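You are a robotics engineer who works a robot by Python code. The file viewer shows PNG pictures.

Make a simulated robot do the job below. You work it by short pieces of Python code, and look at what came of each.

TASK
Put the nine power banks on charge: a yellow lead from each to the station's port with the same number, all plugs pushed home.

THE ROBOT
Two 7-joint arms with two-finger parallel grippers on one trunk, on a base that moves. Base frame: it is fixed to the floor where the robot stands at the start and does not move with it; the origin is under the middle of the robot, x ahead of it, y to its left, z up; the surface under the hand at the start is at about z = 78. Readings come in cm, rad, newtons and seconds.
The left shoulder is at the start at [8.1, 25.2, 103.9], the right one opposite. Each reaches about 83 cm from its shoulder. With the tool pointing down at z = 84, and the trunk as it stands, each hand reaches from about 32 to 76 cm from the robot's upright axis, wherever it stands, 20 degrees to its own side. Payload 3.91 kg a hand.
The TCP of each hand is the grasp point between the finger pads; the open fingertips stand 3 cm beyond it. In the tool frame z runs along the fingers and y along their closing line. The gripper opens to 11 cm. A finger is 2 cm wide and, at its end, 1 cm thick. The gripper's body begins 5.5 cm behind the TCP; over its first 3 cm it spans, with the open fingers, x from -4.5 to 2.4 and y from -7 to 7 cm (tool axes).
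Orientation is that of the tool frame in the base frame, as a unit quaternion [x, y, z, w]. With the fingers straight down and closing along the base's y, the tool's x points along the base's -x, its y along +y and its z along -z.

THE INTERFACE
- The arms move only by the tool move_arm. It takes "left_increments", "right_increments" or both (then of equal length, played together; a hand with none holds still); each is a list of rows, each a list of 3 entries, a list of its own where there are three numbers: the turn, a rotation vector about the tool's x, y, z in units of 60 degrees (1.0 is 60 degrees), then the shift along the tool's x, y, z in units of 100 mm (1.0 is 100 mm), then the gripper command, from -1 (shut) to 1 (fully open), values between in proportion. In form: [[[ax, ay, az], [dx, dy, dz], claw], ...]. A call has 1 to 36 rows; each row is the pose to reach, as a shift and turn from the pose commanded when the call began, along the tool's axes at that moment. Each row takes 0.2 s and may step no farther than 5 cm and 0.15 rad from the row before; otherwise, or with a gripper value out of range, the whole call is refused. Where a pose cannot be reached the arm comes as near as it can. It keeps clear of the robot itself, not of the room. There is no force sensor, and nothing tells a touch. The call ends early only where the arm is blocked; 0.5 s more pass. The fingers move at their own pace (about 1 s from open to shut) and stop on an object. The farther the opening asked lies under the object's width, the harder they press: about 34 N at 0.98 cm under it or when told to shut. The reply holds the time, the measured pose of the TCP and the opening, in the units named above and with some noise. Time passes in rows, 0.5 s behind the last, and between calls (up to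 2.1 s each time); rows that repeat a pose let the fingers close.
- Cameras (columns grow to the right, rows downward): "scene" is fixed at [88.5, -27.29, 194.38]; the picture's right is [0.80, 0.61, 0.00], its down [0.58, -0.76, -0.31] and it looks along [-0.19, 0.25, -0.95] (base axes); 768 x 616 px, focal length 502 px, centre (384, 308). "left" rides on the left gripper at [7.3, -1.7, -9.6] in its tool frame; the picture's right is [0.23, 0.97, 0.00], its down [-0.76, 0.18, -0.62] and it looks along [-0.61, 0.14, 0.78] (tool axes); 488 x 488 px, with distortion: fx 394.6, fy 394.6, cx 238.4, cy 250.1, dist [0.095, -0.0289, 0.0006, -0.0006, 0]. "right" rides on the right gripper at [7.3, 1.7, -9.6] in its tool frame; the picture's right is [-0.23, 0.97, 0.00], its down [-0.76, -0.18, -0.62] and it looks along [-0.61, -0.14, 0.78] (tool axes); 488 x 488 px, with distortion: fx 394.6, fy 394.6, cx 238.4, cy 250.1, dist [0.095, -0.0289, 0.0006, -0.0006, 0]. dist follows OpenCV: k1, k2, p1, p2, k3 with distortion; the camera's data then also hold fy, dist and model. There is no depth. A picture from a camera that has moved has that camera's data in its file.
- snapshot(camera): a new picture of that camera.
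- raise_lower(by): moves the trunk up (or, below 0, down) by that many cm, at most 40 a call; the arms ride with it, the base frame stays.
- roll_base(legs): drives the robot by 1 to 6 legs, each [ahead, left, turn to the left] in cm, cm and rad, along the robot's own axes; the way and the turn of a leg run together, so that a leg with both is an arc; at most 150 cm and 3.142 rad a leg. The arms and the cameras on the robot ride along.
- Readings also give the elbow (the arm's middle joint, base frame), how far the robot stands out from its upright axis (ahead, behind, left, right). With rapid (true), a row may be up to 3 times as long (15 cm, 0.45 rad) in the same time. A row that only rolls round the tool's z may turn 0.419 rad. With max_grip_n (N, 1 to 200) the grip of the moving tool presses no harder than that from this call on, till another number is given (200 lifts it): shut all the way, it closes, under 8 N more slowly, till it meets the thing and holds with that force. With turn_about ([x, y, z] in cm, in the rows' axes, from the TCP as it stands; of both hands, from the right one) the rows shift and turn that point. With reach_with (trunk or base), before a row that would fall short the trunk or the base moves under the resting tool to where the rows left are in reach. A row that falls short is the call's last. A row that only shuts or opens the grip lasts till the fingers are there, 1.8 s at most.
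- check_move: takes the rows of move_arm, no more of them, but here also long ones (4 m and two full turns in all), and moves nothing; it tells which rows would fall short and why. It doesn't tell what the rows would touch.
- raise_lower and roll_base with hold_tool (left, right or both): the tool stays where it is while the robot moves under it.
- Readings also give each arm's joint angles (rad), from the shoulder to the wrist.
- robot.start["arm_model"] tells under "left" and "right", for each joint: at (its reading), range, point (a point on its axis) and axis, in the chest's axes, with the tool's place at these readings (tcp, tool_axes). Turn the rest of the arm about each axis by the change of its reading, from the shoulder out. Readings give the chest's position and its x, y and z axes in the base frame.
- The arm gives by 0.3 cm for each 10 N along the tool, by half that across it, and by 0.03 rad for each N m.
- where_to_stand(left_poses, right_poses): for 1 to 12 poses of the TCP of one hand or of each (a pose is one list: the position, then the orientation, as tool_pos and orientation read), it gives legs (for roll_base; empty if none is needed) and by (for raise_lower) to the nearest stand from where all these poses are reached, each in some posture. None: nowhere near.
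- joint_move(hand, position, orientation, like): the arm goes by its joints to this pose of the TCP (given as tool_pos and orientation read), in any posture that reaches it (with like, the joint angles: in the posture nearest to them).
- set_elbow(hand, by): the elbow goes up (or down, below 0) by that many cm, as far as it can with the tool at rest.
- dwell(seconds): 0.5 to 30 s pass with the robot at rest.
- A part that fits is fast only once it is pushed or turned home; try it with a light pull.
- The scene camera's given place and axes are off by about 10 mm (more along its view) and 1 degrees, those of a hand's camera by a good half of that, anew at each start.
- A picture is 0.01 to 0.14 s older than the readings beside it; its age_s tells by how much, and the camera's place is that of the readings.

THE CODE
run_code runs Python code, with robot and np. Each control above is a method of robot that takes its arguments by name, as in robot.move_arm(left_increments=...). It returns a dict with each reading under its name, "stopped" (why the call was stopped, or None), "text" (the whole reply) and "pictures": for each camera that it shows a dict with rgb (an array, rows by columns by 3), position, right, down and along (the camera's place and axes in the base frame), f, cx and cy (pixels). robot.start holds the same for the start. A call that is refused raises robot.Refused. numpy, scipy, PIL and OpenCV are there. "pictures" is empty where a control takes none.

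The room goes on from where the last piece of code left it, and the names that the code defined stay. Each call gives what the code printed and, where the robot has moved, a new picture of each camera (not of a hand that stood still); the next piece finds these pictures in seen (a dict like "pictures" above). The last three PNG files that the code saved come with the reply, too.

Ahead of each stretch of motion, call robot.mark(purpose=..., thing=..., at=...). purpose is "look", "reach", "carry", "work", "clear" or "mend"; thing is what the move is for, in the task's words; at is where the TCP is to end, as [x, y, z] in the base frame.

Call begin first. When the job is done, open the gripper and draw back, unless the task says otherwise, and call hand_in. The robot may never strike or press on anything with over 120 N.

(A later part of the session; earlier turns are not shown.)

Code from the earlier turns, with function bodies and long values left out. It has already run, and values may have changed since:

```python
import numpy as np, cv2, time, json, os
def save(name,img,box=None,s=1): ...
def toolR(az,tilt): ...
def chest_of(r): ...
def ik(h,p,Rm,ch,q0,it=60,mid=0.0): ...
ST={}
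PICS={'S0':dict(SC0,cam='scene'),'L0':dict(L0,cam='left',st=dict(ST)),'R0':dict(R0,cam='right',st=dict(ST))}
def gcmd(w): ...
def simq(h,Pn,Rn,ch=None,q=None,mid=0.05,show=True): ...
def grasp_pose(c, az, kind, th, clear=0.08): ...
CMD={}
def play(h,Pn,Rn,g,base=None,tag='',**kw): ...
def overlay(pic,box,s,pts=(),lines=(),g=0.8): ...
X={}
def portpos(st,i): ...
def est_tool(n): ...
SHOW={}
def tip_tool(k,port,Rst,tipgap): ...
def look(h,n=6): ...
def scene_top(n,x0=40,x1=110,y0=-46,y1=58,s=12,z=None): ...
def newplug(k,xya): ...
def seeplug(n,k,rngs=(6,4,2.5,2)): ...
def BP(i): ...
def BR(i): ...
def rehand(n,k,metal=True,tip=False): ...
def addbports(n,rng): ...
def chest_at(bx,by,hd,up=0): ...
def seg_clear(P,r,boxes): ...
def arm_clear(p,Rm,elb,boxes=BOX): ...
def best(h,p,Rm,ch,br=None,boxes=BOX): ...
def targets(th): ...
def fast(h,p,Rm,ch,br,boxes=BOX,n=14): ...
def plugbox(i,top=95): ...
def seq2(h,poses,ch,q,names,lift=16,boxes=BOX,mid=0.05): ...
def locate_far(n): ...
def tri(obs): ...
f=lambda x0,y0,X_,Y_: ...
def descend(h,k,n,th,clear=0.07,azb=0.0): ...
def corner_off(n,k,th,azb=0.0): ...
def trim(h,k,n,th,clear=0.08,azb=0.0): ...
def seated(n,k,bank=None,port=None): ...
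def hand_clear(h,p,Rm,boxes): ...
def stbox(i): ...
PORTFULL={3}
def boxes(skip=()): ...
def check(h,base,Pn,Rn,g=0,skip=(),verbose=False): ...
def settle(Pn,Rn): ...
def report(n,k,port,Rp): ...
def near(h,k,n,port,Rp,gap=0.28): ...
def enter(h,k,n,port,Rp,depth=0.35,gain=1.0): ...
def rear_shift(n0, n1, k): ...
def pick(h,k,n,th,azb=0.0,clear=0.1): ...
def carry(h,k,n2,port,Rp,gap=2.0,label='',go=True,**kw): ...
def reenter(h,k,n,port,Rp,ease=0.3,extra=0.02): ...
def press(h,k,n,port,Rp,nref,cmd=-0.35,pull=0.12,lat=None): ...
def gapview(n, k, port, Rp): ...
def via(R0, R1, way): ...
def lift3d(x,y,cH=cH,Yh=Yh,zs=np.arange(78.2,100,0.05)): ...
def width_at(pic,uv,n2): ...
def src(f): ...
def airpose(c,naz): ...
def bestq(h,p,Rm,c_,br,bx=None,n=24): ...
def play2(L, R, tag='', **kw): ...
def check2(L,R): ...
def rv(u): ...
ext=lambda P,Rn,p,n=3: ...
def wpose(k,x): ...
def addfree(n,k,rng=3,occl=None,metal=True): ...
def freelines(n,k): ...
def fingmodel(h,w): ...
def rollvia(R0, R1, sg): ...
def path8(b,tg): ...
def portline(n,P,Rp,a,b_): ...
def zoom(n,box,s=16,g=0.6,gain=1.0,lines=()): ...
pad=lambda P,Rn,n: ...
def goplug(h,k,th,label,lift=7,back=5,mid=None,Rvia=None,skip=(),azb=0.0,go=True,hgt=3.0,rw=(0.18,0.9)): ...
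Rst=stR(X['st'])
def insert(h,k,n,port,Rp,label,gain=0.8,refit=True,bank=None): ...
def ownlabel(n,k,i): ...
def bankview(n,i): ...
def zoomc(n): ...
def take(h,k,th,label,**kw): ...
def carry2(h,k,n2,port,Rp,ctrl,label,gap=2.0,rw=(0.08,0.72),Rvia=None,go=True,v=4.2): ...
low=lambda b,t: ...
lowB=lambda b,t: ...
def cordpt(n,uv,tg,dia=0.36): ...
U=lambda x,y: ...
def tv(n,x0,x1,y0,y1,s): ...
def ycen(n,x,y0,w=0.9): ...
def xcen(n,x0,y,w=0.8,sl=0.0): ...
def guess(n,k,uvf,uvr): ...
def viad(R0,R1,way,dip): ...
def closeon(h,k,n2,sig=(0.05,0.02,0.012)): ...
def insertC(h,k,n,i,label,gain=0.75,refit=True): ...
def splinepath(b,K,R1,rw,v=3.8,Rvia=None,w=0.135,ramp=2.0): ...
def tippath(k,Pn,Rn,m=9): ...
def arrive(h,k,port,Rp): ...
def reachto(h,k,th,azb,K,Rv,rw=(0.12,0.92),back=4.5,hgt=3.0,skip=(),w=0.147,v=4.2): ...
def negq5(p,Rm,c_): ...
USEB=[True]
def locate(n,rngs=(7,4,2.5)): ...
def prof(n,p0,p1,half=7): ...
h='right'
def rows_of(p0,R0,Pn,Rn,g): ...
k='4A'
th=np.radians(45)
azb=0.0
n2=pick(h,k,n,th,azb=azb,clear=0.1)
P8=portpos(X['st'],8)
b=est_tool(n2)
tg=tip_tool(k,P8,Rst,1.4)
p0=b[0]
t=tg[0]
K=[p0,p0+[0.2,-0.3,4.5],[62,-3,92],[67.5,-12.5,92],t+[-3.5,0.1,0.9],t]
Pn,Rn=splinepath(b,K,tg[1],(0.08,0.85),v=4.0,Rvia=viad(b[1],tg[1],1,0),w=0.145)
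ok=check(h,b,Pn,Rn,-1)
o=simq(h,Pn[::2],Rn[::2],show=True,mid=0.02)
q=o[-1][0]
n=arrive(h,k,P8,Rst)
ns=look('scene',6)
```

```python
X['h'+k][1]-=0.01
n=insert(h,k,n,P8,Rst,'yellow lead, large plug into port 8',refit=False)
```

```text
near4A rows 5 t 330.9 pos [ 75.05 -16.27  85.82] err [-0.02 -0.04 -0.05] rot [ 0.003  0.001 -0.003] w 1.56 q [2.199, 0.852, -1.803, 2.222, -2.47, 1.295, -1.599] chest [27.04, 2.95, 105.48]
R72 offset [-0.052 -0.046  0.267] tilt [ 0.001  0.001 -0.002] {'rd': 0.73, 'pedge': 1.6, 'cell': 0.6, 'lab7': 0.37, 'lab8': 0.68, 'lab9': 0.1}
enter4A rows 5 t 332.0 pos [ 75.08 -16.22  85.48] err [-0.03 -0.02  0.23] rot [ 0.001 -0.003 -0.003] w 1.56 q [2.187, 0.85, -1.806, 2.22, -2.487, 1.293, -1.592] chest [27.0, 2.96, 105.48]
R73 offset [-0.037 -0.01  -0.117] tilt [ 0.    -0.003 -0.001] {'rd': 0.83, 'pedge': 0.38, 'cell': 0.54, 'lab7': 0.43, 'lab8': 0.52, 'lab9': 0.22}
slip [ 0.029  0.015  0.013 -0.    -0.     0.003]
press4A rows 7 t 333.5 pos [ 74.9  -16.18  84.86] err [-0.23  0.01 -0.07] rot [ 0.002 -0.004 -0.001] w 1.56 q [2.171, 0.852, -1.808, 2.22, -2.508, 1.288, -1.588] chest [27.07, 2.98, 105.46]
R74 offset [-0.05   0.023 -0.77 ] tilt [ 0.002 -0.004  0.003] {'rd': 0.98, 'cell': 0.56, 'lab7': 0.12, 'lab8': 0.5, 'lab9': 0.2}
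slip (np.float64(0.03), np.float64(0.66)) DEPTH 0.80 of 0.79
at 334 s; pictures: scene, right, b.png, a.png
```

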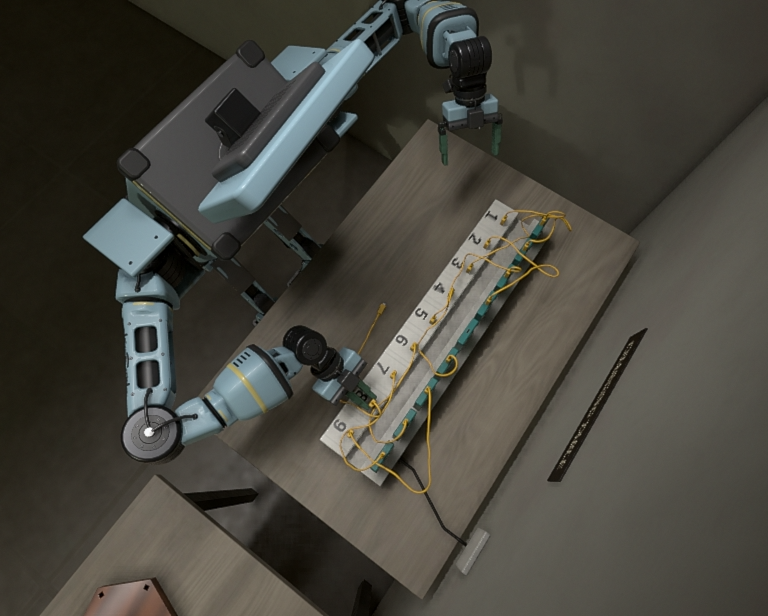

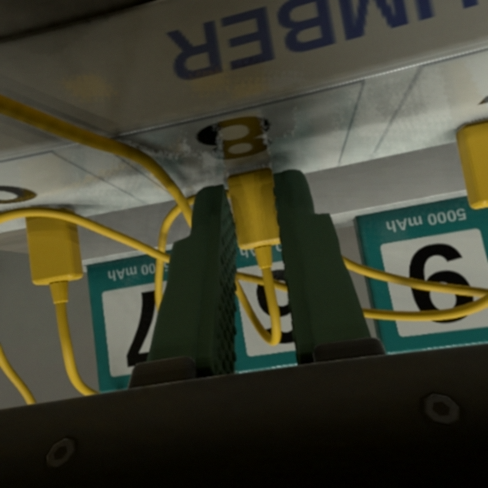

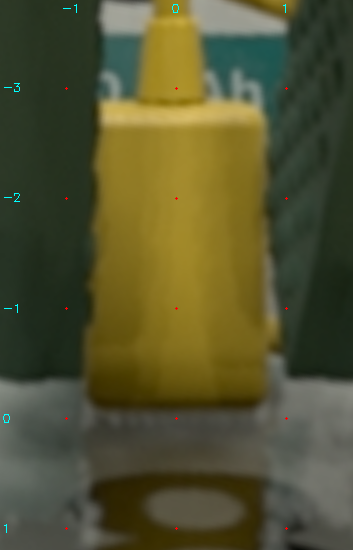

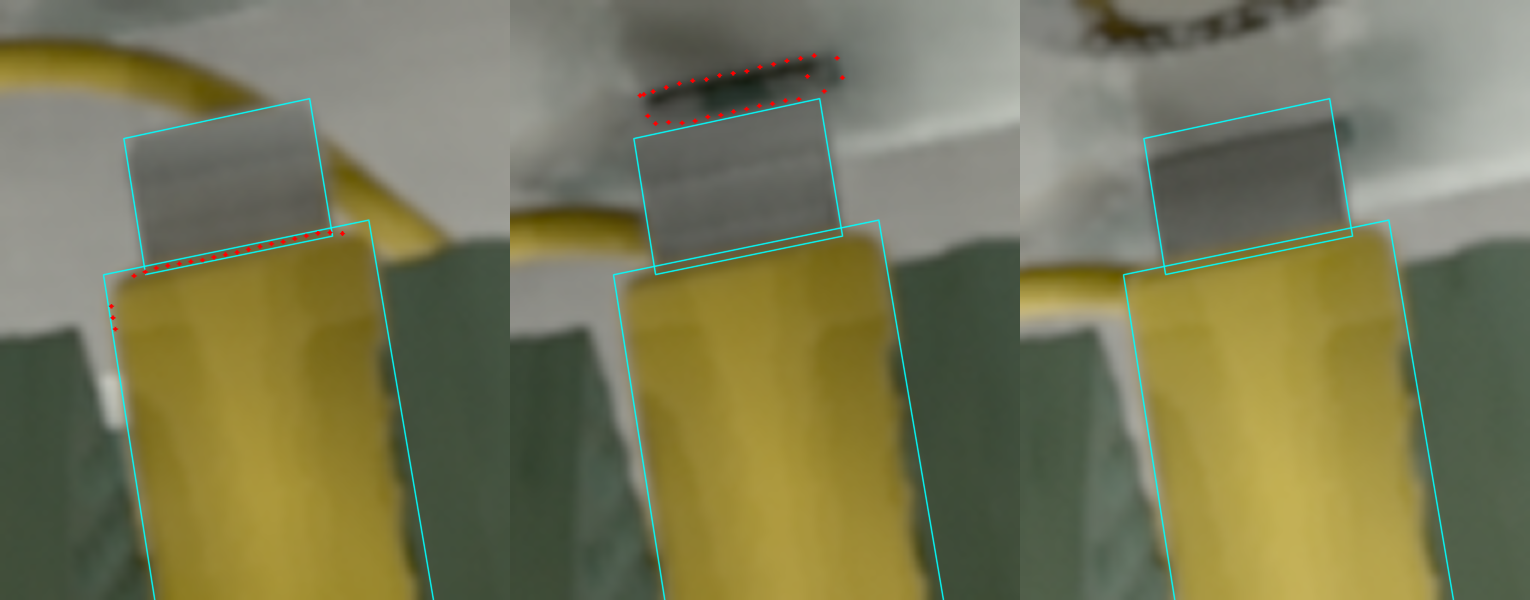

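```python
PORTFULL.add(8); USEB[0]=True
ns=look('scene',16); save('a.png',scene_top(ns,60,71,-4,8,70)); save('b.png',scene_top(ns,58,92,-30,14,20))
```

```text
at 334 s; pictures: a.png, b.png
```

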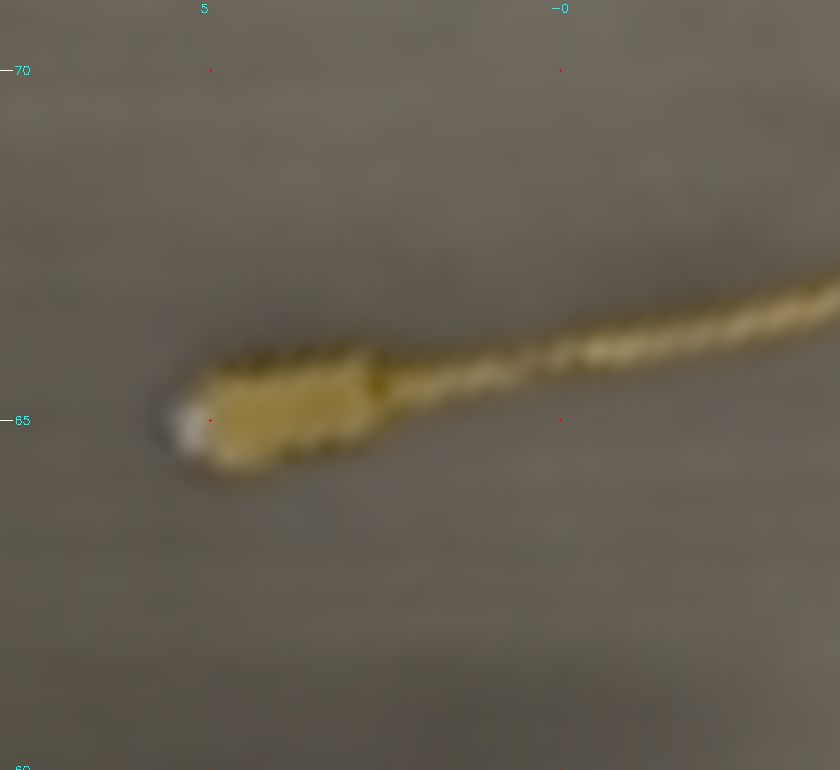

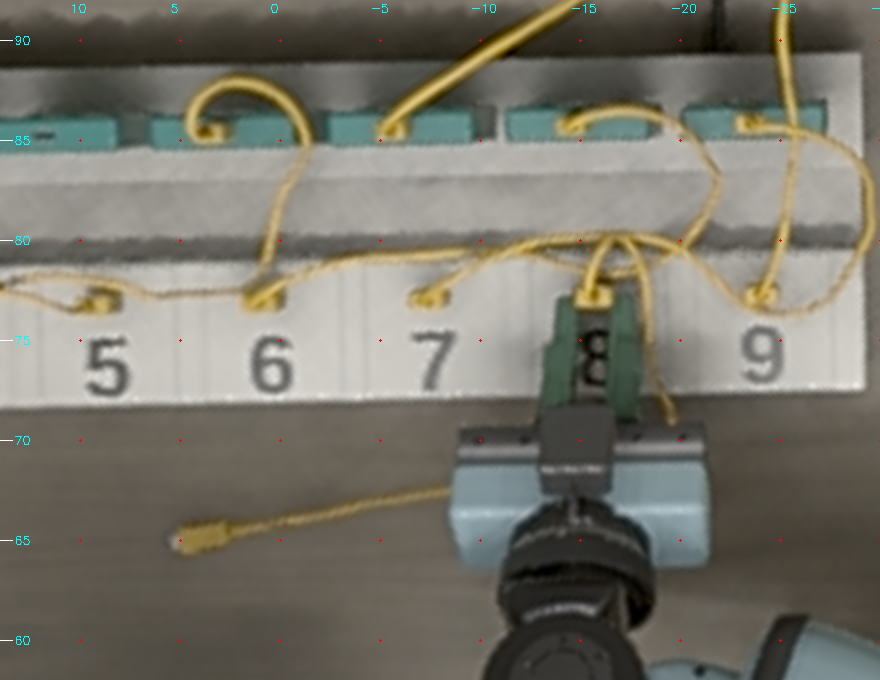

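```python
k='4C'; newplug(k,[65.35,3.7,np.radians(101)]); th=np.radians(45); azb=np.radians(-4)
pg,Rg=grasp_pose(X['p'+k][:2],X['p'+k][2]+azb,'C',th,0.1); print('hand clear at grasp',hand_clear(h,pg,Rg,boxes()))
ok,b,Pn,Rn,g,pg=reachto(h,k,th,azb,[[68,-12,92],[65.8,-4,92]],lambda a,b:viad(a,b,-1,0),skip=[('P',8)],rw=(0.16,0.9))
o=simq(h,np.vstack([Pn,pg])[::2],np.concatenate([Rn,Rn[-1:]])[::2],show=True,mid=0.02); print(ok)
print(np.round([p+R_@[0,0,3] for p,R_ in zip(Pn,Rn)],0)[::2].tolist())
```

```text
hand clear at grasp 1.8175642065974387
rows 20 sim err 0.00 margins [0.65 0.94 0.77 0.16 0.37 0.31 1.4 ] end q [ 1.86  0.65 -1.44  1.96 -1.44  0.91 -0.52] elbow [ 56. -40.  97.]
 clear arm 9.5 (row 19) hand 4.0 (row 19) tips [0, 0, 2, 4, 5, 5, 6, 7, 7, 8, 8, 8, 8, 8, 8, 8, 7, 6, 4, 2]
  every row is in reach
[ 75.1 -16.2  84.9] [ 2.17  0.85 -1.8   2.21 -2.5   1.29 -1.6 ] err 0.00 mg 0.30 elb [ 53. -45. 104.] wr [ 62. -16.  98.]
[ 71.5 -16.1  88.6] [ 2.24  0.88 -1.75  2.35 -2.4   1.4  -1.57] err 0.00 mg 0.16 elb [ 52. -46. 106.] wr [ 58. -16. 102.]
[ 69.2 -13.9  91. ] [ 2.31  0.74 -1.65  2.29 -2.04  1.6  -1.43] err 0.00 mg 0.23 elb [ 55. -43. 108.] wr [ 59. -12. 107.]
[ 67.8 -11.7  92.1] [ 2.32  0.63 -1.57  2.16 -1.77  1.69 -1.28] err 0.00 mg 0.32 elb [ 57. -40. 109.] wr [ 61.  -9. 110.]
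[66.9 -9.4 92.6] [ 2.3   0.57 -1.52  2.03 -1.56  1.71 -1.14] err 0.00 mg 0.30 elb [ 58. -38. 109.] wr [ 64.  -8. 111.]
[66.3 -7.2 92.6] [ 2.26  0.54 -1.48  1.93 -1.41  1.66 -1.01] err 0.00 mg 0.35 elb [ 58. -37. 108.] wr [ 67.  -7. 112.]
[65.9 -4.7 92.2] [ 2.2   0.54 -1.44  1.88 -1.31  1.56 -0.87] err 0.00 mg 0.45 elb [ 59. -37. 106.] wr [ 68.  -8. 111.]
[65.6 -2.1 91.4] [ 2.12  0.56 -1.4   1.87 -1.27  1.4  -0.72] err 0.00 mg 0.61 elb [ 58. -38. 104.] wr [ 69.  -9. 109.]
[65.6  0.7 89.8] [ 2.01  0.6  -1.38  1.92 -1.31  1.18 -0.58] err 0.00 mg 0.59 elb [ 57. -39. 101.] wr [ 69. -10. 105.]
[65.6  2.1 85.3] [ 1.87  0.64 -1.4   1.97 -1.43  0.94 -0.5 ] err 0.00 mg 0.55 elb [ 56. -40.  97.] wr [ 67. -11.  99.]
[65.6  1.9 81. ] [ 1.79  0.64 -1.44  1.94 -1.48  0.89 -0.56] err 0.00 mg 0.58 elb [ 55. -40.  95.] wr [ 67. -11.  94.]
True
[[77.0, -16.0, 83.0], [74.0, -16.0, 86.0], [71.0, -14.0, 88.0], [69.0, -12.0, 89.0], [67.0, -10.0, 90.0], [66.0, -7.0, 90.0], [65.0, -4.0, 89.0], [65.0, -1.0, 89.0], [65.0, 2.0, 87.0], [65.0, 4.0, 83.0]]
at 334 s; pictures: scene
```

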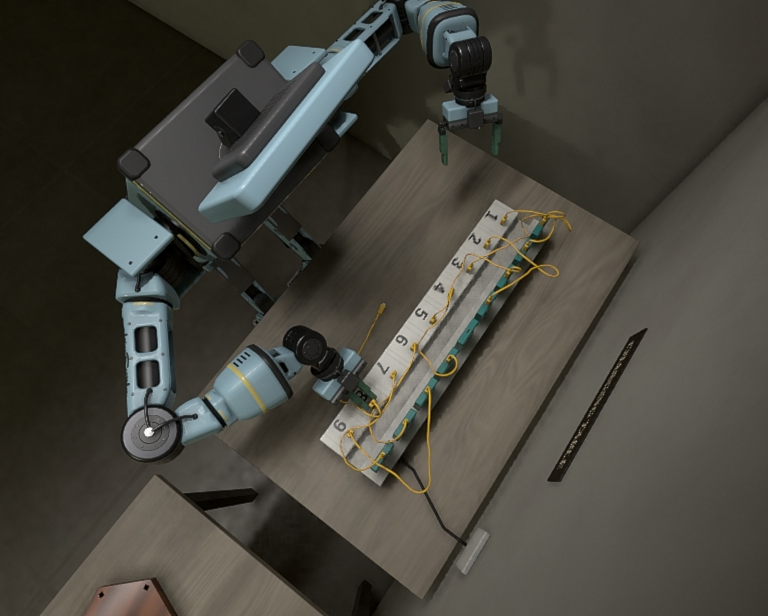

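```python
robot.mark(purpose='reach',thing='yellow lead of port 8, its small plug',at=[float(v) for v in pg])
play(h,Pn,Rn,g,base=b,tag='pre'+k)
n=look(h); o=seeplug(n,k,rngs=(9,6,4,2.5,2))
save('a.png',overlay(PICS[n],(130,60,370,340),3.5,[(SHOW['plug',n],(255,0,0))])); print(ST['right_elbow'])
ns=look('scene',8); save('b.png',scene_top(ns,58,92,-30,14,20))
```

```text
pre4C rows 20 t 338.1 pos [65.67  1.98 83.91] err [ 0.1   0.07 -0.12] rot [0.009 0.002 0.001] w 2.54 q [1.857, 0.649, -1.426, 1.96, -1.435, 0.909, -0.531] chest [27.16, 2.97, 105.34]
R75 4C [65.226  3.908] az 100.8 57 {'rd': 0.82, 'plug': 0.45}
[55.87, -40.19, 96.19]
at 338 s; pictures: scene, right, a.png, b.png
```

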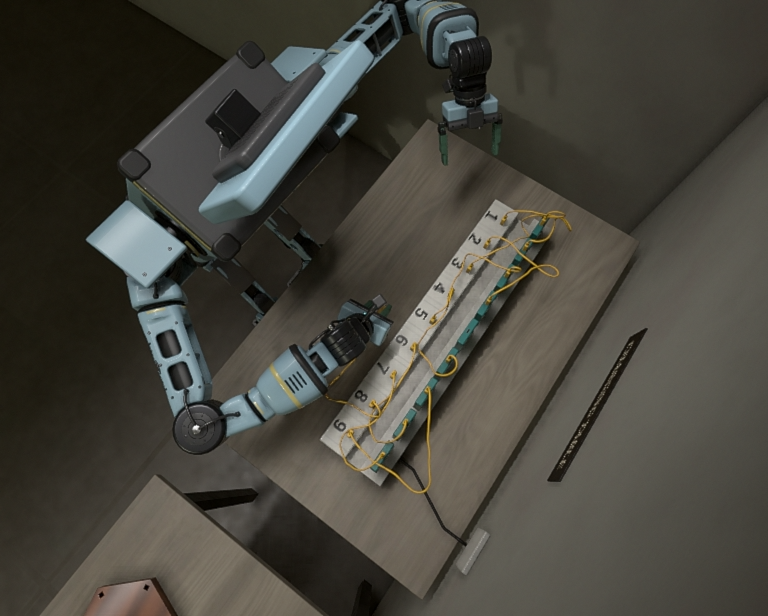

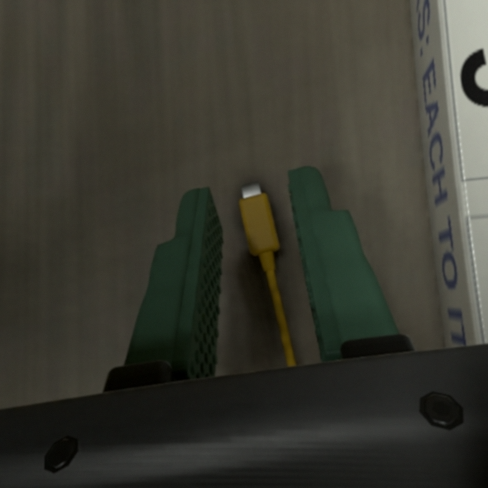

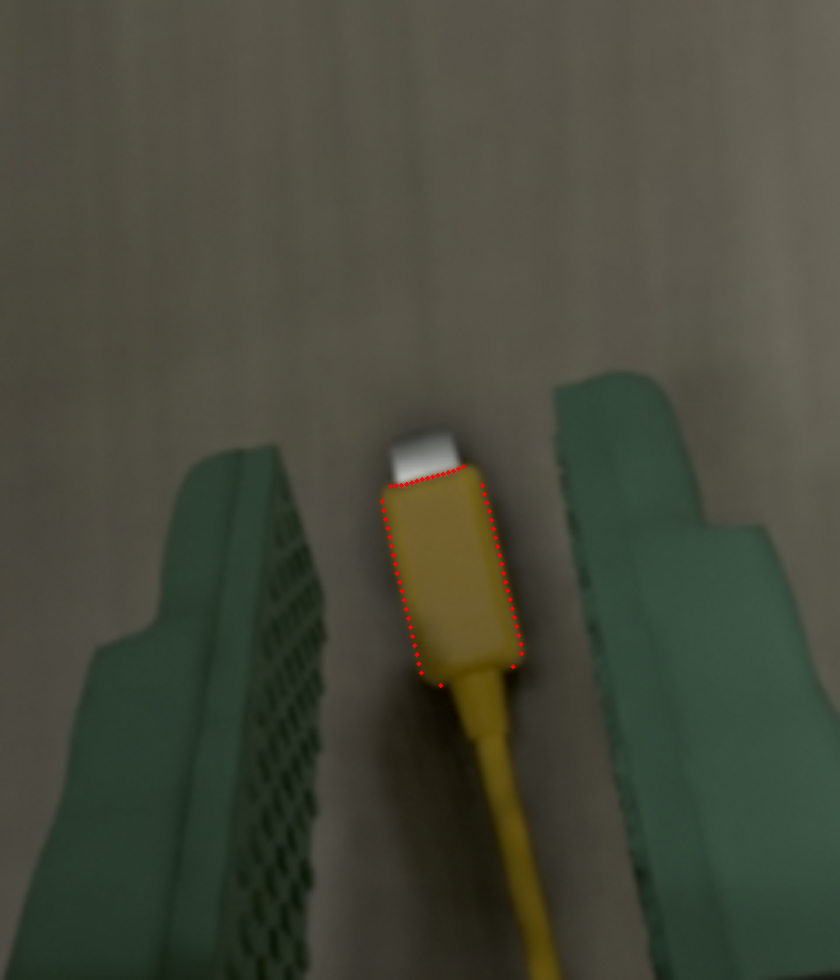

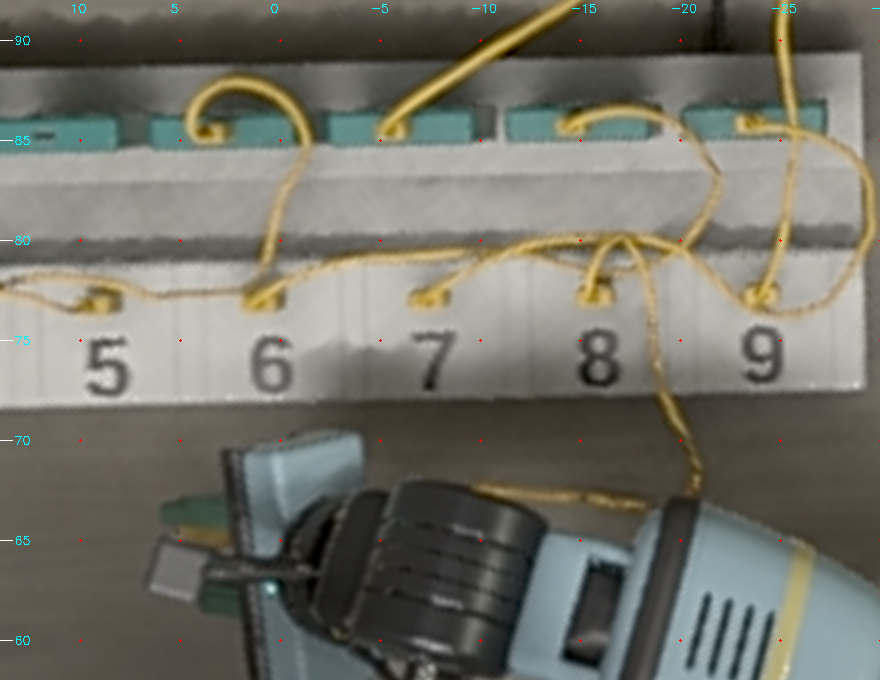

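```python
n2=pick(h,k,n,th,azb=azb,clear=0.1); print(ST['right_width'])
```

```text
down4C rows 6 t 339.4 pos [65.45  1.91 81.19] err [ 0.01 -0.21  0.06] rot [-0.004 -0.001  0.   ] w 2.54 q [1.829, 0.646, -1.475, 1.95, -1.477, 0.867, -0.543] chest [27.16, 2.98, 105.37]
R76 4C [65.226  3.909] az 100.7 70 {'rd': 0.58, 'plug': 0.58}
corner off (along, across, up) [-0.173  0.029  0.143] rot [-0.004 -0.001  0.002] elbow [55.51, -40.15, 95.52]
shut4C t 340.2 w 1.2 [65.45, 1.92, 81.18]
raw in-hand [-0.464  0.017  3.254] [0.    0.    0.068]
in hand [ 0.022  0.013  0.008  0.    -0.002  0.005] [-0.443 -0.013  3.264] {'hand': 0.36}
1.2
at 340 s; pictures: scene, right, c.png
```

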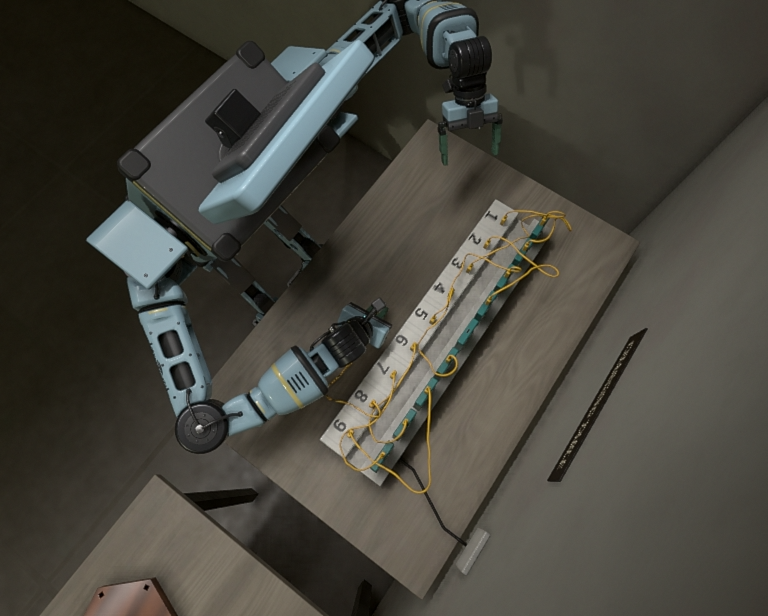

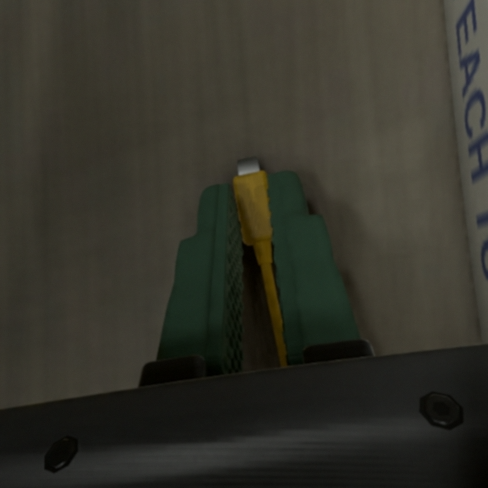

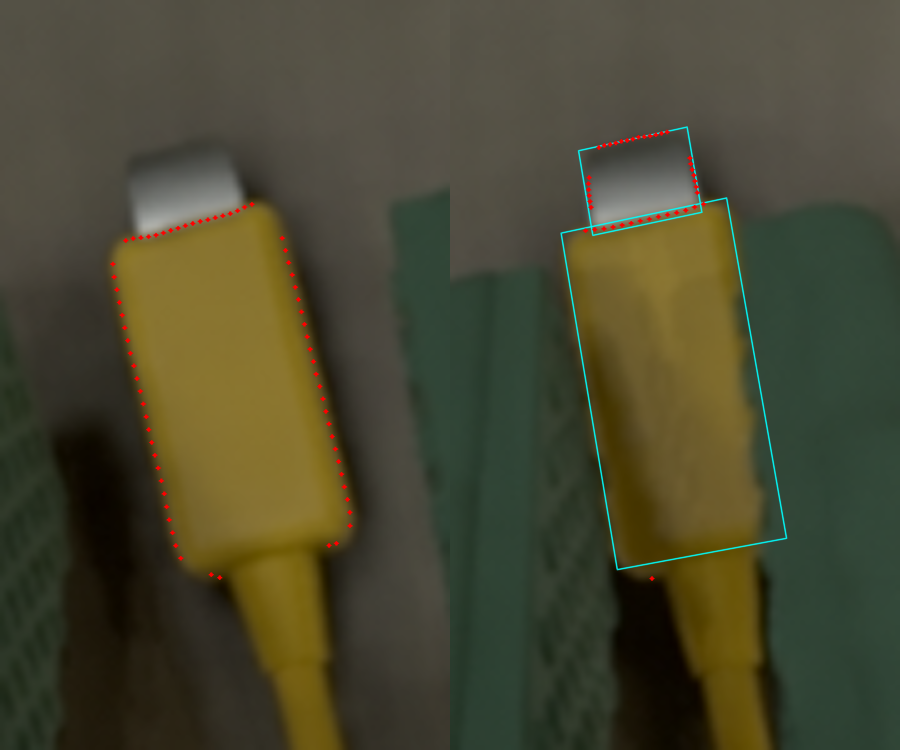

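```python
pos=5; port,Rp=BP(pos),BR(pos)
b=est_tool(n2); tg=tip_tool(k,port,Rp,2.0); p0=b[0]; t=tg[0]; print(port,t)
K=[p0,p0+[0,0,4.5],[67,2.5,94.5],[73,5.5,99],t+[-3.5,-0.3,1.0],t]
Pn,Rn=splinepath(b,K,tg[1],(0.08,0.82),v=4.0,Rvia=viad(b[1],tg[1],1,0),w=0.14)
ok=check(h,b,Pn,Rn,-1); print(ok); tippath(k,Pn,Rn,40); o=simq(h,Pn[::2],Rn[::2],show=True,mid=0.02)
q=o[-1][0]; print(ik(h,tip_tool(k,port,Rp,-1.2)[0],Rn[-1],chest_of(ST),q,it=30,mid=0.02)[:3])
```

```text
[85.578  7.983 90.172] [82.945  7.937 96.073]
rows 21 sim err 0.00 margins [0.43 0.47 0.8  0.56 0.78 0.33 1.39] end q [ 2.43  0.07 -1.76  1.51 -2.08  1.32 -1.61] elbow [ 61. -22. 113.]
 clear arm 8.3 (row 0) hand 2.9 (row 0) tips [1, 3, 5, 6, 7, 8, 9, 9, 10, 10, 10, 10, 10, 9, 9, 8, 7, 3, 2, 1, 1]
  every row is in reach
True
[[65.0, 5.9, 79.5], [64.9, 5.8, 81.9], [64.6, 5.4, 83.7], [64.5, 5.0, 85.0], [64.5, 4.5, 86.2], [64.7, 4.1, 87.3], [65.0, 3.8, 88.3], [65.6, 3.5, 89.3], [66.3, 3.4, 90.2], [67.3, 3.4, 91.2], [68.4, 3.5, 92.0], [69.8, 3.7, 92.9], [71.2, 4.1, 93.6], [72.8, 4.5, 94.2], [74.6, 5.2, 94.6], [76.5, 5.9, 94.6], [78.7, 6.8, 94.3], [81.9, 7.6, 93.2], [84.6, 7.9, 92.4], [85.6, 8.0, 92.2], [85.6, 8.0, 92.2]]
[65.4  2.  82.1] [ 1.84  0.65 -1.46  1.96 -1.47  0.88 -0.53] err 0.00 mg 0.56 elb [ 56. -40.  96.] wr [ 67. -11.  96.]
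[65.5  2.  86.8] [ 1.99  0.58 -1.44  1.92 -1.36  1.09 -0.56] err 0.00 mg 0.59 elb [ 58. -38. 100.] wr [ 68.  -9. 102.]
[65.7  2.  90. ] [ 2.12  0.47 -1.45  1.83 -1.3   1.32 -0.66] err 0.00 mg 0.68 elb [ 60. -35. 104.] wr [ 69.  -6. 107.]
[66.2  2.1 92.6] [ 2.24  0.36 -1.48  1.75 -1.29  1.5  -0.78] err 0.00 mg 0.51 elb [ 61. -31. 107.] wr [ 69.  -2. 111.]
[67.2  2.6 94.8] [ 2.34  0.26 -1.51  1.69 -1.34  1.62 -0.93] err 0.00 mg 0.38 elb [ 61. -28. 111.] wr [ 68.   2. 114.]
[68.6  3.3 96.7] [ 2.43  0.18 -1.55  1.66 -1.43  1.68 -1.08] err 0.00 mg 0.32 elb [ 61. -25. 113.] wr [ 66.   5. 116.]
[70.6  4.3 98.2] [ 2.49  0.13 -1.59  1.66 -1.56  1.68 -1.24] err 0.00 mg 0.33 elb [ 60. -24. 115.] wr [ 65.   7. 116.]
[73.   5.5 99. ] [ 2.52  0.11 -1.64  1.69 -1.74  1.61 -1.37] err 0.00 mg 0.40 elb [ 60. -23. 116.] wr [ 63.   8. 115.]
[76.3  6.8 98.4] [ 2.51  0.12 -1.71  1.73 -1.98  1.47 -1.47] err 0.00 mg 0.45 elb [ 60. -23. 116.] wr [ 63.   7. 112.]
[82.   7.9 96.3] [ 2.44  0.08 -1.75  1.55 -2.08  1.34 -1.59] err 0.00 mg 0.48 elb [ 61. -22. 113.] wr [ 68.   8. 110.]
[82.9  7.9 96.1] [ 2.43  0.07 -1.75  1.51 -2.08  1.32 -1.61] err 0.00 mg 0.47 elb [ 61. -22. 113.] wr [ 69.   8. 109.]
(array([ 2.379,  0.069, -1.786,  1.52 , -2.141,  1.305, -1.569]), np.float64(2.770848279251613e-14), array([0.588, 0.47 , 0.78 , 0.993, 0.721, 0.702, 1.433]))
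at 340 s; pictures: scene
```

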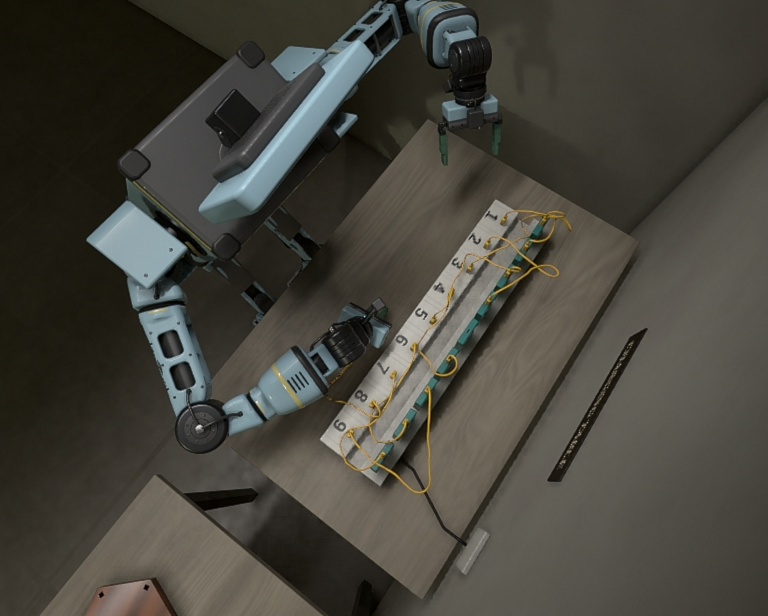

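```python
robot.mark(purpose='carry',thing='yellow lead of port 8, small plug to power bank 8',at=[float(v) for v in t-[0,0,2.65]])
play(h,Pn,Rn,-1,base=b,tag='carry'+k); n=arrive(h,k,port,Rp)
ns=look('scene',8); save('b.png',scene_top(ns,62,100,-32,22,17))
```

```text
carry4C rows 21 t 344.6 pos [82.96  8.02 95.94] err [ 0.01  0.08 -0.13] rot [-0.001  0.001 -0.002] w 1.2 q [2.429, 0.075, -1.752, 1.511, -2.084, 1.328, -1.609] chest [27.16, 2.98, 105.36]
([16, 49, 39], [6])
slip [ 0.008  0.     0.003 -0.    -0.     0.003]
R78 offset [-0.042 -0.101  1.963] tilt [-0.001  0.001 -0.003] {'rd': 0.96, 'lab5': 0.19, 'lab6': 0.06, 'lab4': 0.21, 'bpe5': 0.4}
at 345 s; pictures: scene, right, a.png, b.png
```

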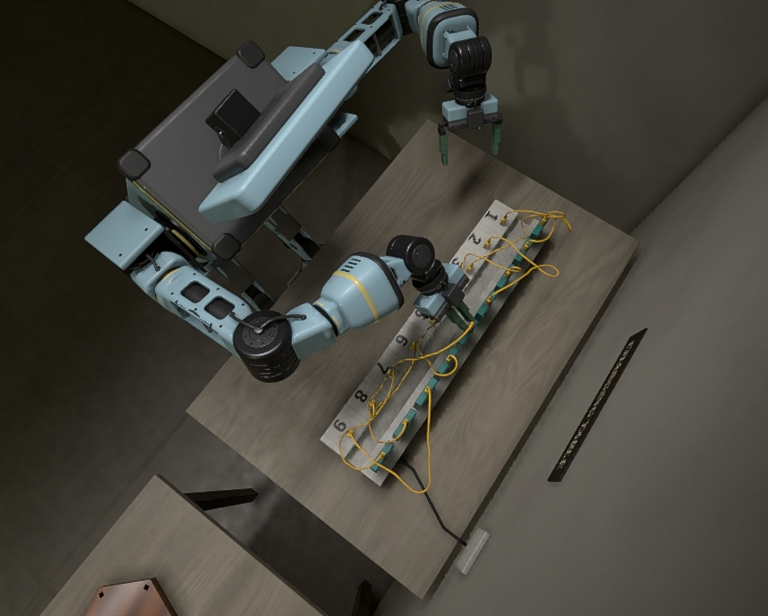

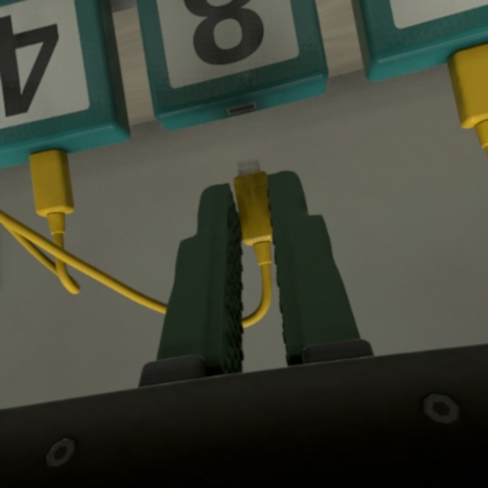

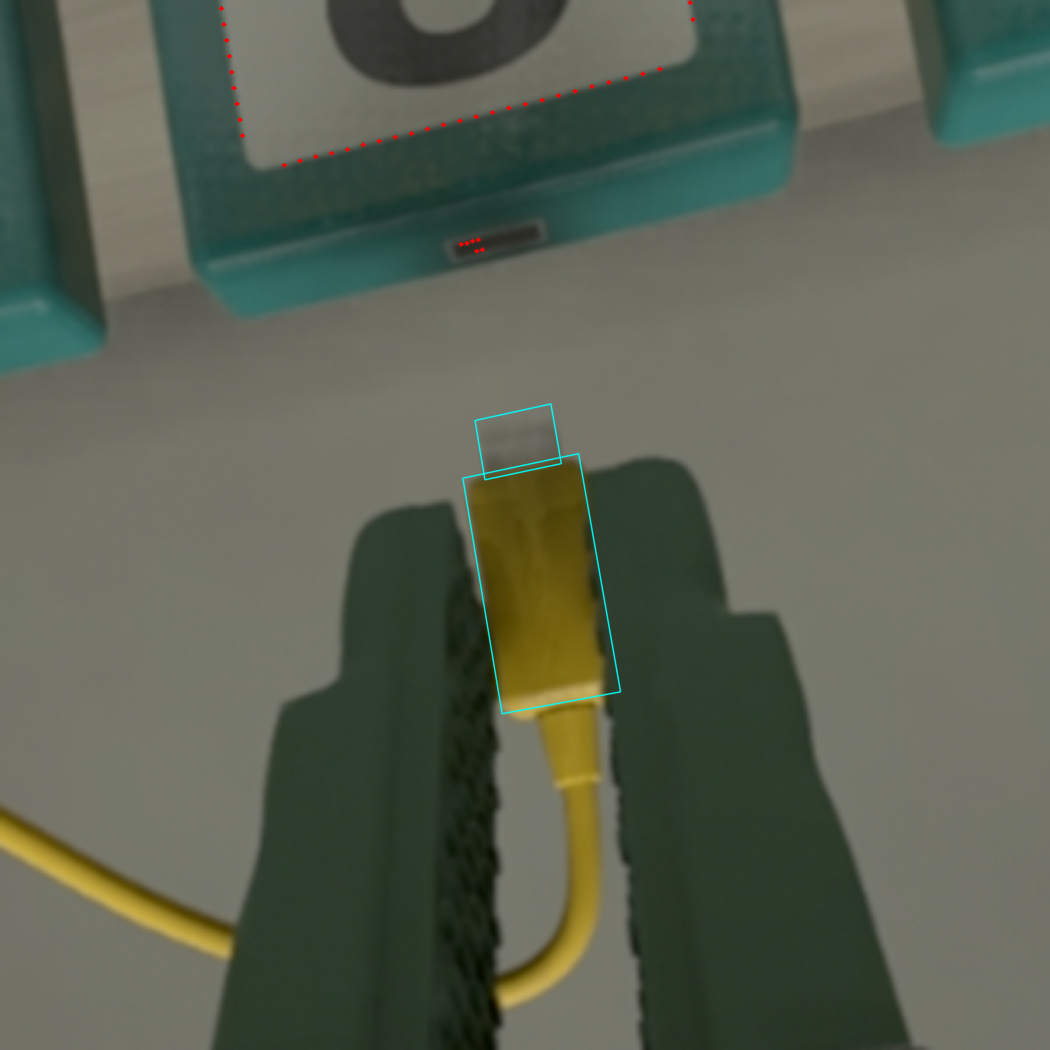

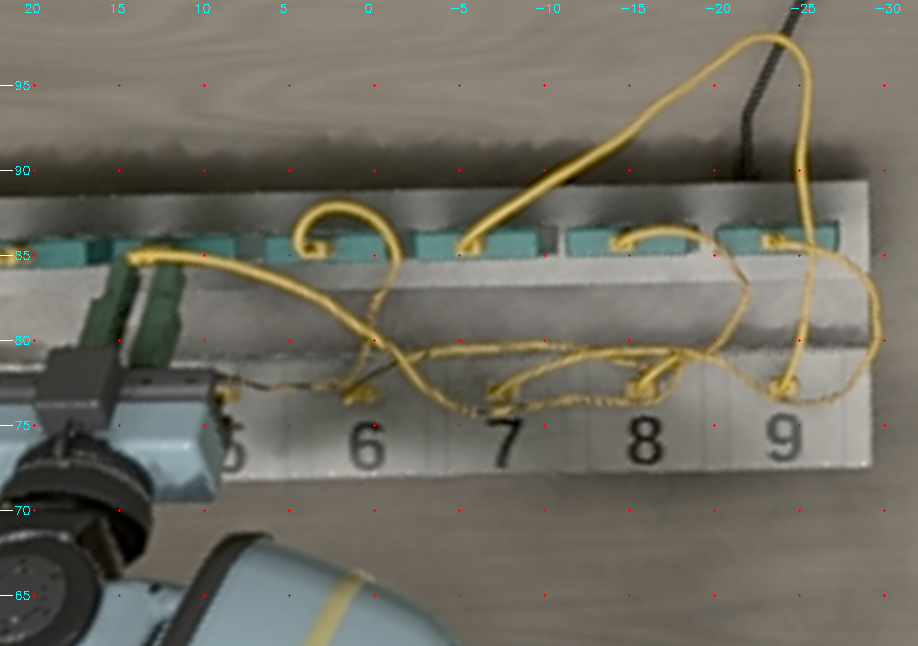

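```python
n=insertC(h,k,n,pos,'yellow lead of port 8, small plug into power bank 8')
```

```text
hand [ 0.03   0.002  0.008  0.    -0.     0.002] 0.26
near4C rows 5 t 346.1 pos [82.9   8.02 94.4 ] err [-0.05  0.09  0.03] rot [ 0.004 -0.001 -0.003] w 1.2 q [2.405, 0.07, -1.77, 1.515, -2.112, 1.316, -1.587] chest [27.16, 2.98, 105.36]
R79 offset [-0.022  0.017  0.331] tilt [ 0.004 -0.001 -0.002] {'rd': 0.58, 'lab4': 0.11, 'lab5': 0.1, 'lab6': 0.18}
own (array([-0.04 ,  0.017,  0.337]), array([ 0.004, -0.001, -0.002]), 0.07)
enter4C rows 5 t 347.2 pos [82.81  7.96 93.96] err [-0.16  0.04  0.28] rot [ 0.005 -0.005 -0.   ] w 1.2 q [2.398, 0.072, -1.777, 1.524, -2.126, 1.312, -1.573] chest [27.14, 2.98, 105.37]
R80 offset [-0.084 -0.004 -0.077] tilt [ 0.005 -0.006 -0.001] {'rd': 0.98, 'lab4': 0.23, 'lab5': 0.24, 'lab6': 0.18}
slip [-0.005 -0.004  0.003 -0.    -0.     0.002]
own (array([-0.057, -0.006, -0.08 ]), array([ 0.006, -0.001, -0.002]), 0.12)
press4C rows 7 t 348.7 pos [82.94  7.9  93.4 ] err [-0.08 -0.02 -0.12] rot [ 0.001 -0.003 -0.002] w 1.2 q [2.389, 0.068, -1.782, 1.517, -2.129, 1.309, -1.573] chest [27.17, 2.99, 105.35]
R81 offset [ 0.017 -0.004 -0.664] tilt [ 0.001 -0.002 -0.002] {'rd': 0.8, 'lab4': 0.48, 'lab5': 0.31, 'lab6': 0.2}
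slip (np.float64(0.0), np.float64(1.0)) DEPTH 0.66 of 0.63
own (array([-0.021, -0.002, -0.659]), array([ 0.001, -0.002, -0.003]), 0.07)
at 349 s; pictures: scene, right, b.png, a.png
```

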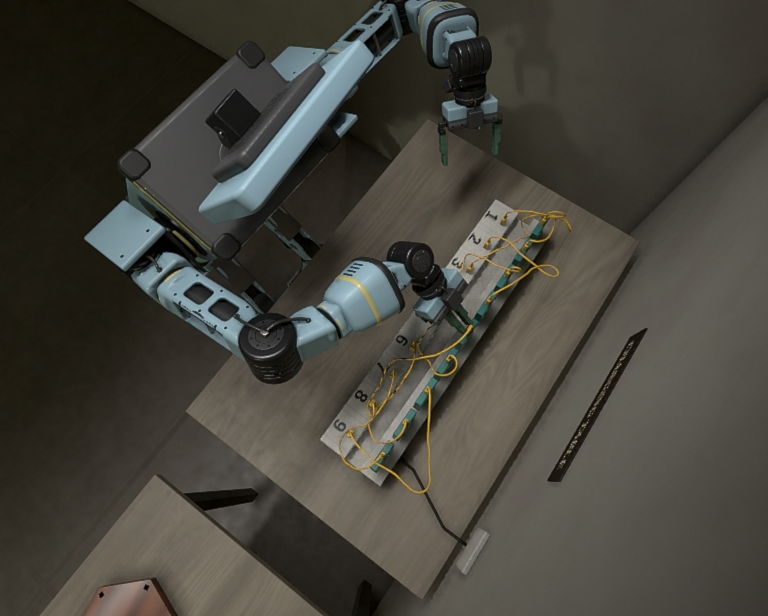

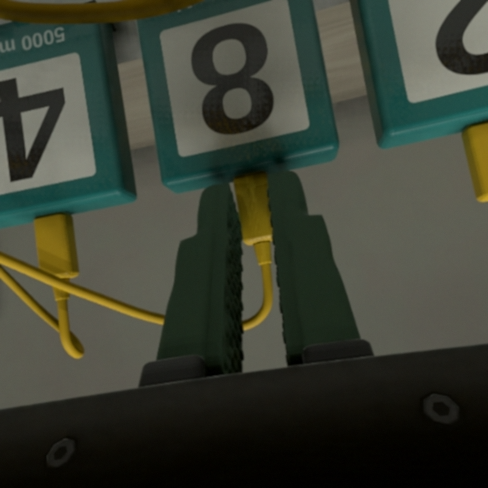

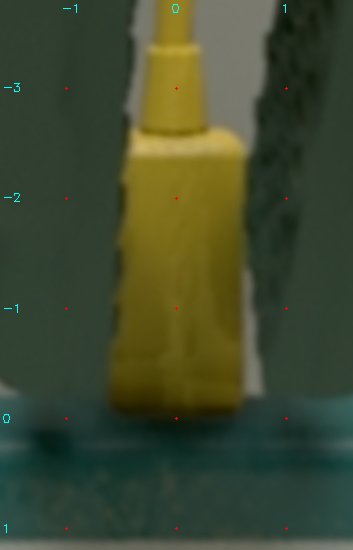

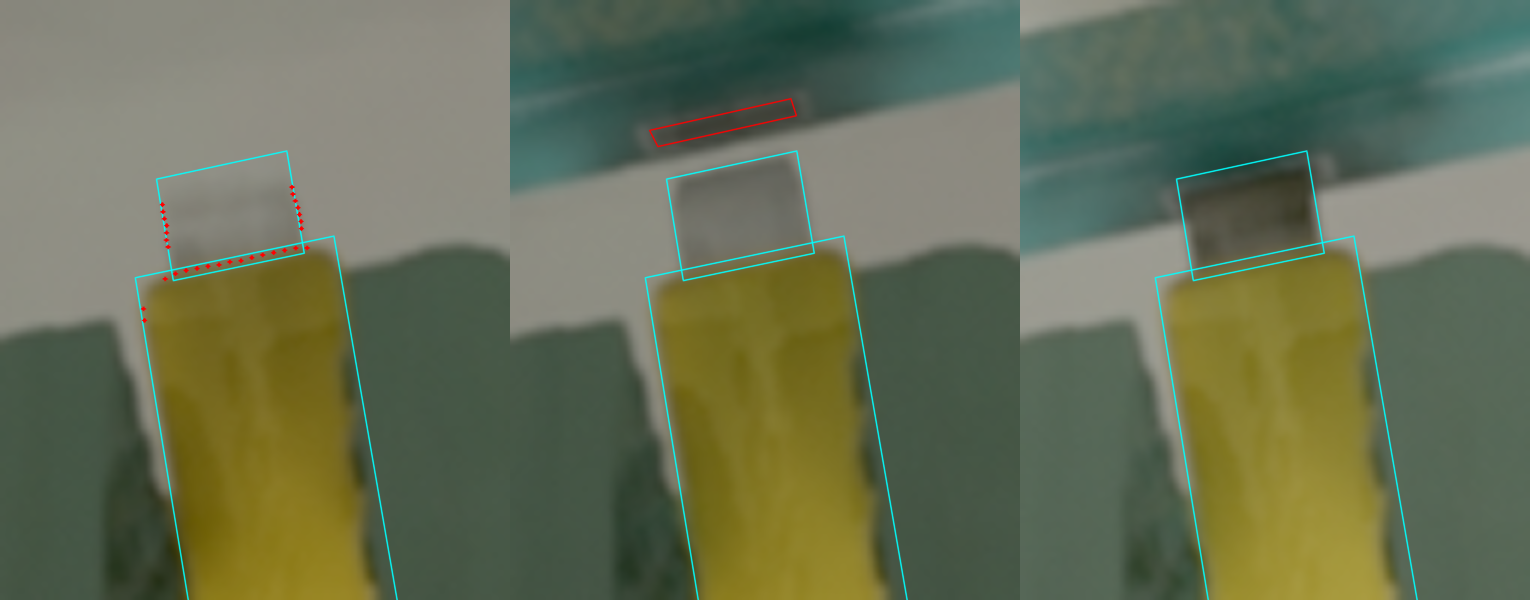

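```python
b=CMD[h]; p0,R0=b; pe=np.array([63.5,-7,98.5]); Re=toolR(np.pi+0.0,np.radians(-33))
Pn,Rn=splinepath(b,[p0,p0-4.5*R0[:,2],[73,4,99.5],pe],Re,(0.25,1.0),v=4.0,w=0.12,ramp=1.5)
Pn=np.vstack([p0,Pn[:-1]]); Rn=np.concatenate([R0[None],Rn[:-1]])
gs=np.r_[[gcmd(2.6)]*4,np.linspace(gcmd(2.6),1,len(Pn)-5)[1:],1,1][:len(Pn)]
ok=check(h,b,Pn,Rn,gs,skip=[('B',5)]); print(ok,gs.round(2)); o=simq(h,Pn,Rn,show=True,mid=0.02)
```

```text
rows 10 sim err 0.00 margins [0.43 0.47 0.79 0.17 0.73 0.39 1.42] end q [ 2.54  0.57 -1.56  2.34 -1.75  1.62 -1.38] elbow [ 56. -38. 115.]
 clear arm 15.3 (row 0) hand 6.6 (row 0) tips [0, 0, 3, 6, 9, 10, 11, 12, 13, 13]
  every row is in reach
True [-0.53 -0.53 -0.53 -0.53 -0.15  0.24  0.62  1.    1.    1.  ]
[83.   7.9 93.5] [ 2.39  0.07 -1.78  1.51 -2.13  1.31 -1.58] err 0.00 mg 0.47 elb [ 61. -22. 111.] wr [ 70.   8. 107.]
[82.2  8.  94.4] [ 2.4   0.07 -1.76  1.54 -2.12  1.34 -1.57] err 0.00 mg 0.48 elb [ 61. -22. 112.] wr [ 69.   8. 108.]
[79.6  7.8 96.9] [ 2.45  0.1  -1.72  1.64 -2.08  1.4  -1.54] err 0.00 mg 0.50 elb [ 61. -23. 114.] wr [ 66.   8. 110.]
[76.6  6.6 98.5] [ 2.49  0.15 -1.69  1.76 -2.04  1.47 -1.5 ] err 0.00 mg 0.48 elb [ 60. -24. 115.] wr [ 63.   6. 112.]
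[73.8  4.6 99.4] [ 2.51  0.21 -1.66  1.88 -1.98  1.52 -1.46] err 0.00 mg 0.45 elb [ 60. -26. 116.] wr [ 61.   4. 113.]
[71.   2.2 99.7] [ 2.53  0.28 -1.63  1.99 -1.92  1.56 -1.43] err 0.00 mg 0.44 elb [ 59. -29. 116.] wr [ 59.   2. 114.]
[68.6 -0.4 99.6] [ 2.54  0.36 -1.6   2.1  -1.86  1.58 -1.41] err 0.00 mg 0.41 elb [ 59. -31. 116.] wr [ 57.  -0. 115.]
[66.3 -3.2 99.2] [ 2.54  0.44 -1.58  2.2  -1.8   1.6  -1.39] err 0.00 mg 0.31 elb [ 58. -34. 116.] wr [ 55.  -3. 115.]
[64.2 -6.  98.7] [ 2.54  0.53 -1.56  2.31 -1.76  1.61 -1.38] err 0.00 mg 0.21 elb [ 57. -37. 116.] wr [ 54.  -6. 115.]
[63.5 -7.  98.5] [ 2.54  0.57 -1.56  2.34 -1.75  1.62 -1.38] err 0.00 mg 0.17 elb [ 56. -38. 115.] wr [ 53.  -7. 114.]
at 349 s; pictures: scene
```

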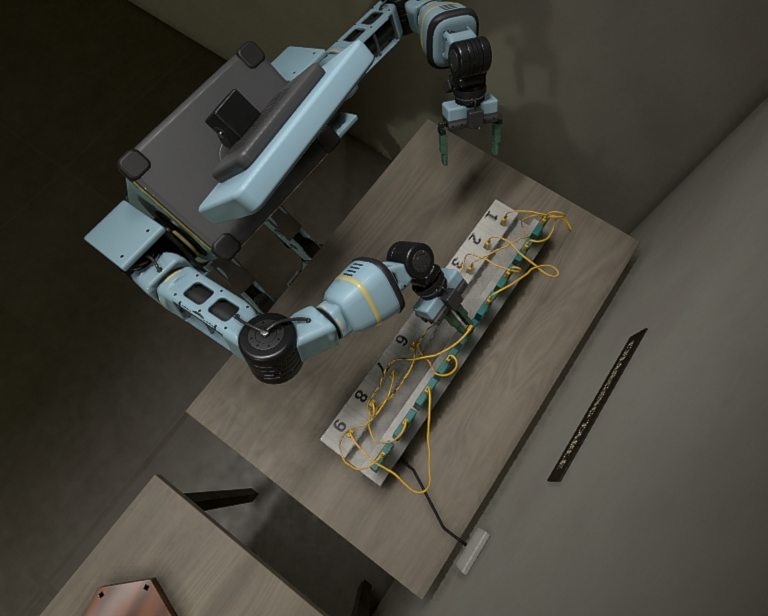

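```python
robot.mark(purpose='clear',thing='yellow lead of power bank 8',at=[float(v) for v in pe])
play(h,Pn,Rn,gs,base=b,tag='clear')
nr=look('right',12); nl=look('left',12); ns=look('scene',12)
up=lambda m:cv2.resize(np.clip(255*(np.clip(PICS[m]['rgb'],0,255)/255.)**0.75,0,255).astype(np.uint8)[::-1,::-1].copy(),None,fx=2.4,fy=2.4,interpolation=cv2.INTER_CUBIC)
save('a.png',up(nr)); save('b.png',up(nl)); save('c.png',scene_top(ns,66,102,-34,58,14))
```

```text
clear rows 10 t 351.4 pos [63.32 -6.98 98.24] err [-0.18  0.02 -0.26] rot [ 0.004 -0.002  0.001] w 10.98 q [2.581, 0.572, -1.602, 2.347, -1.74, 1.574, -1.368] chest [27.18, 3.0, 105.29]
at 351 s; pictures: scene, right, a.png, b.png, c.png
```

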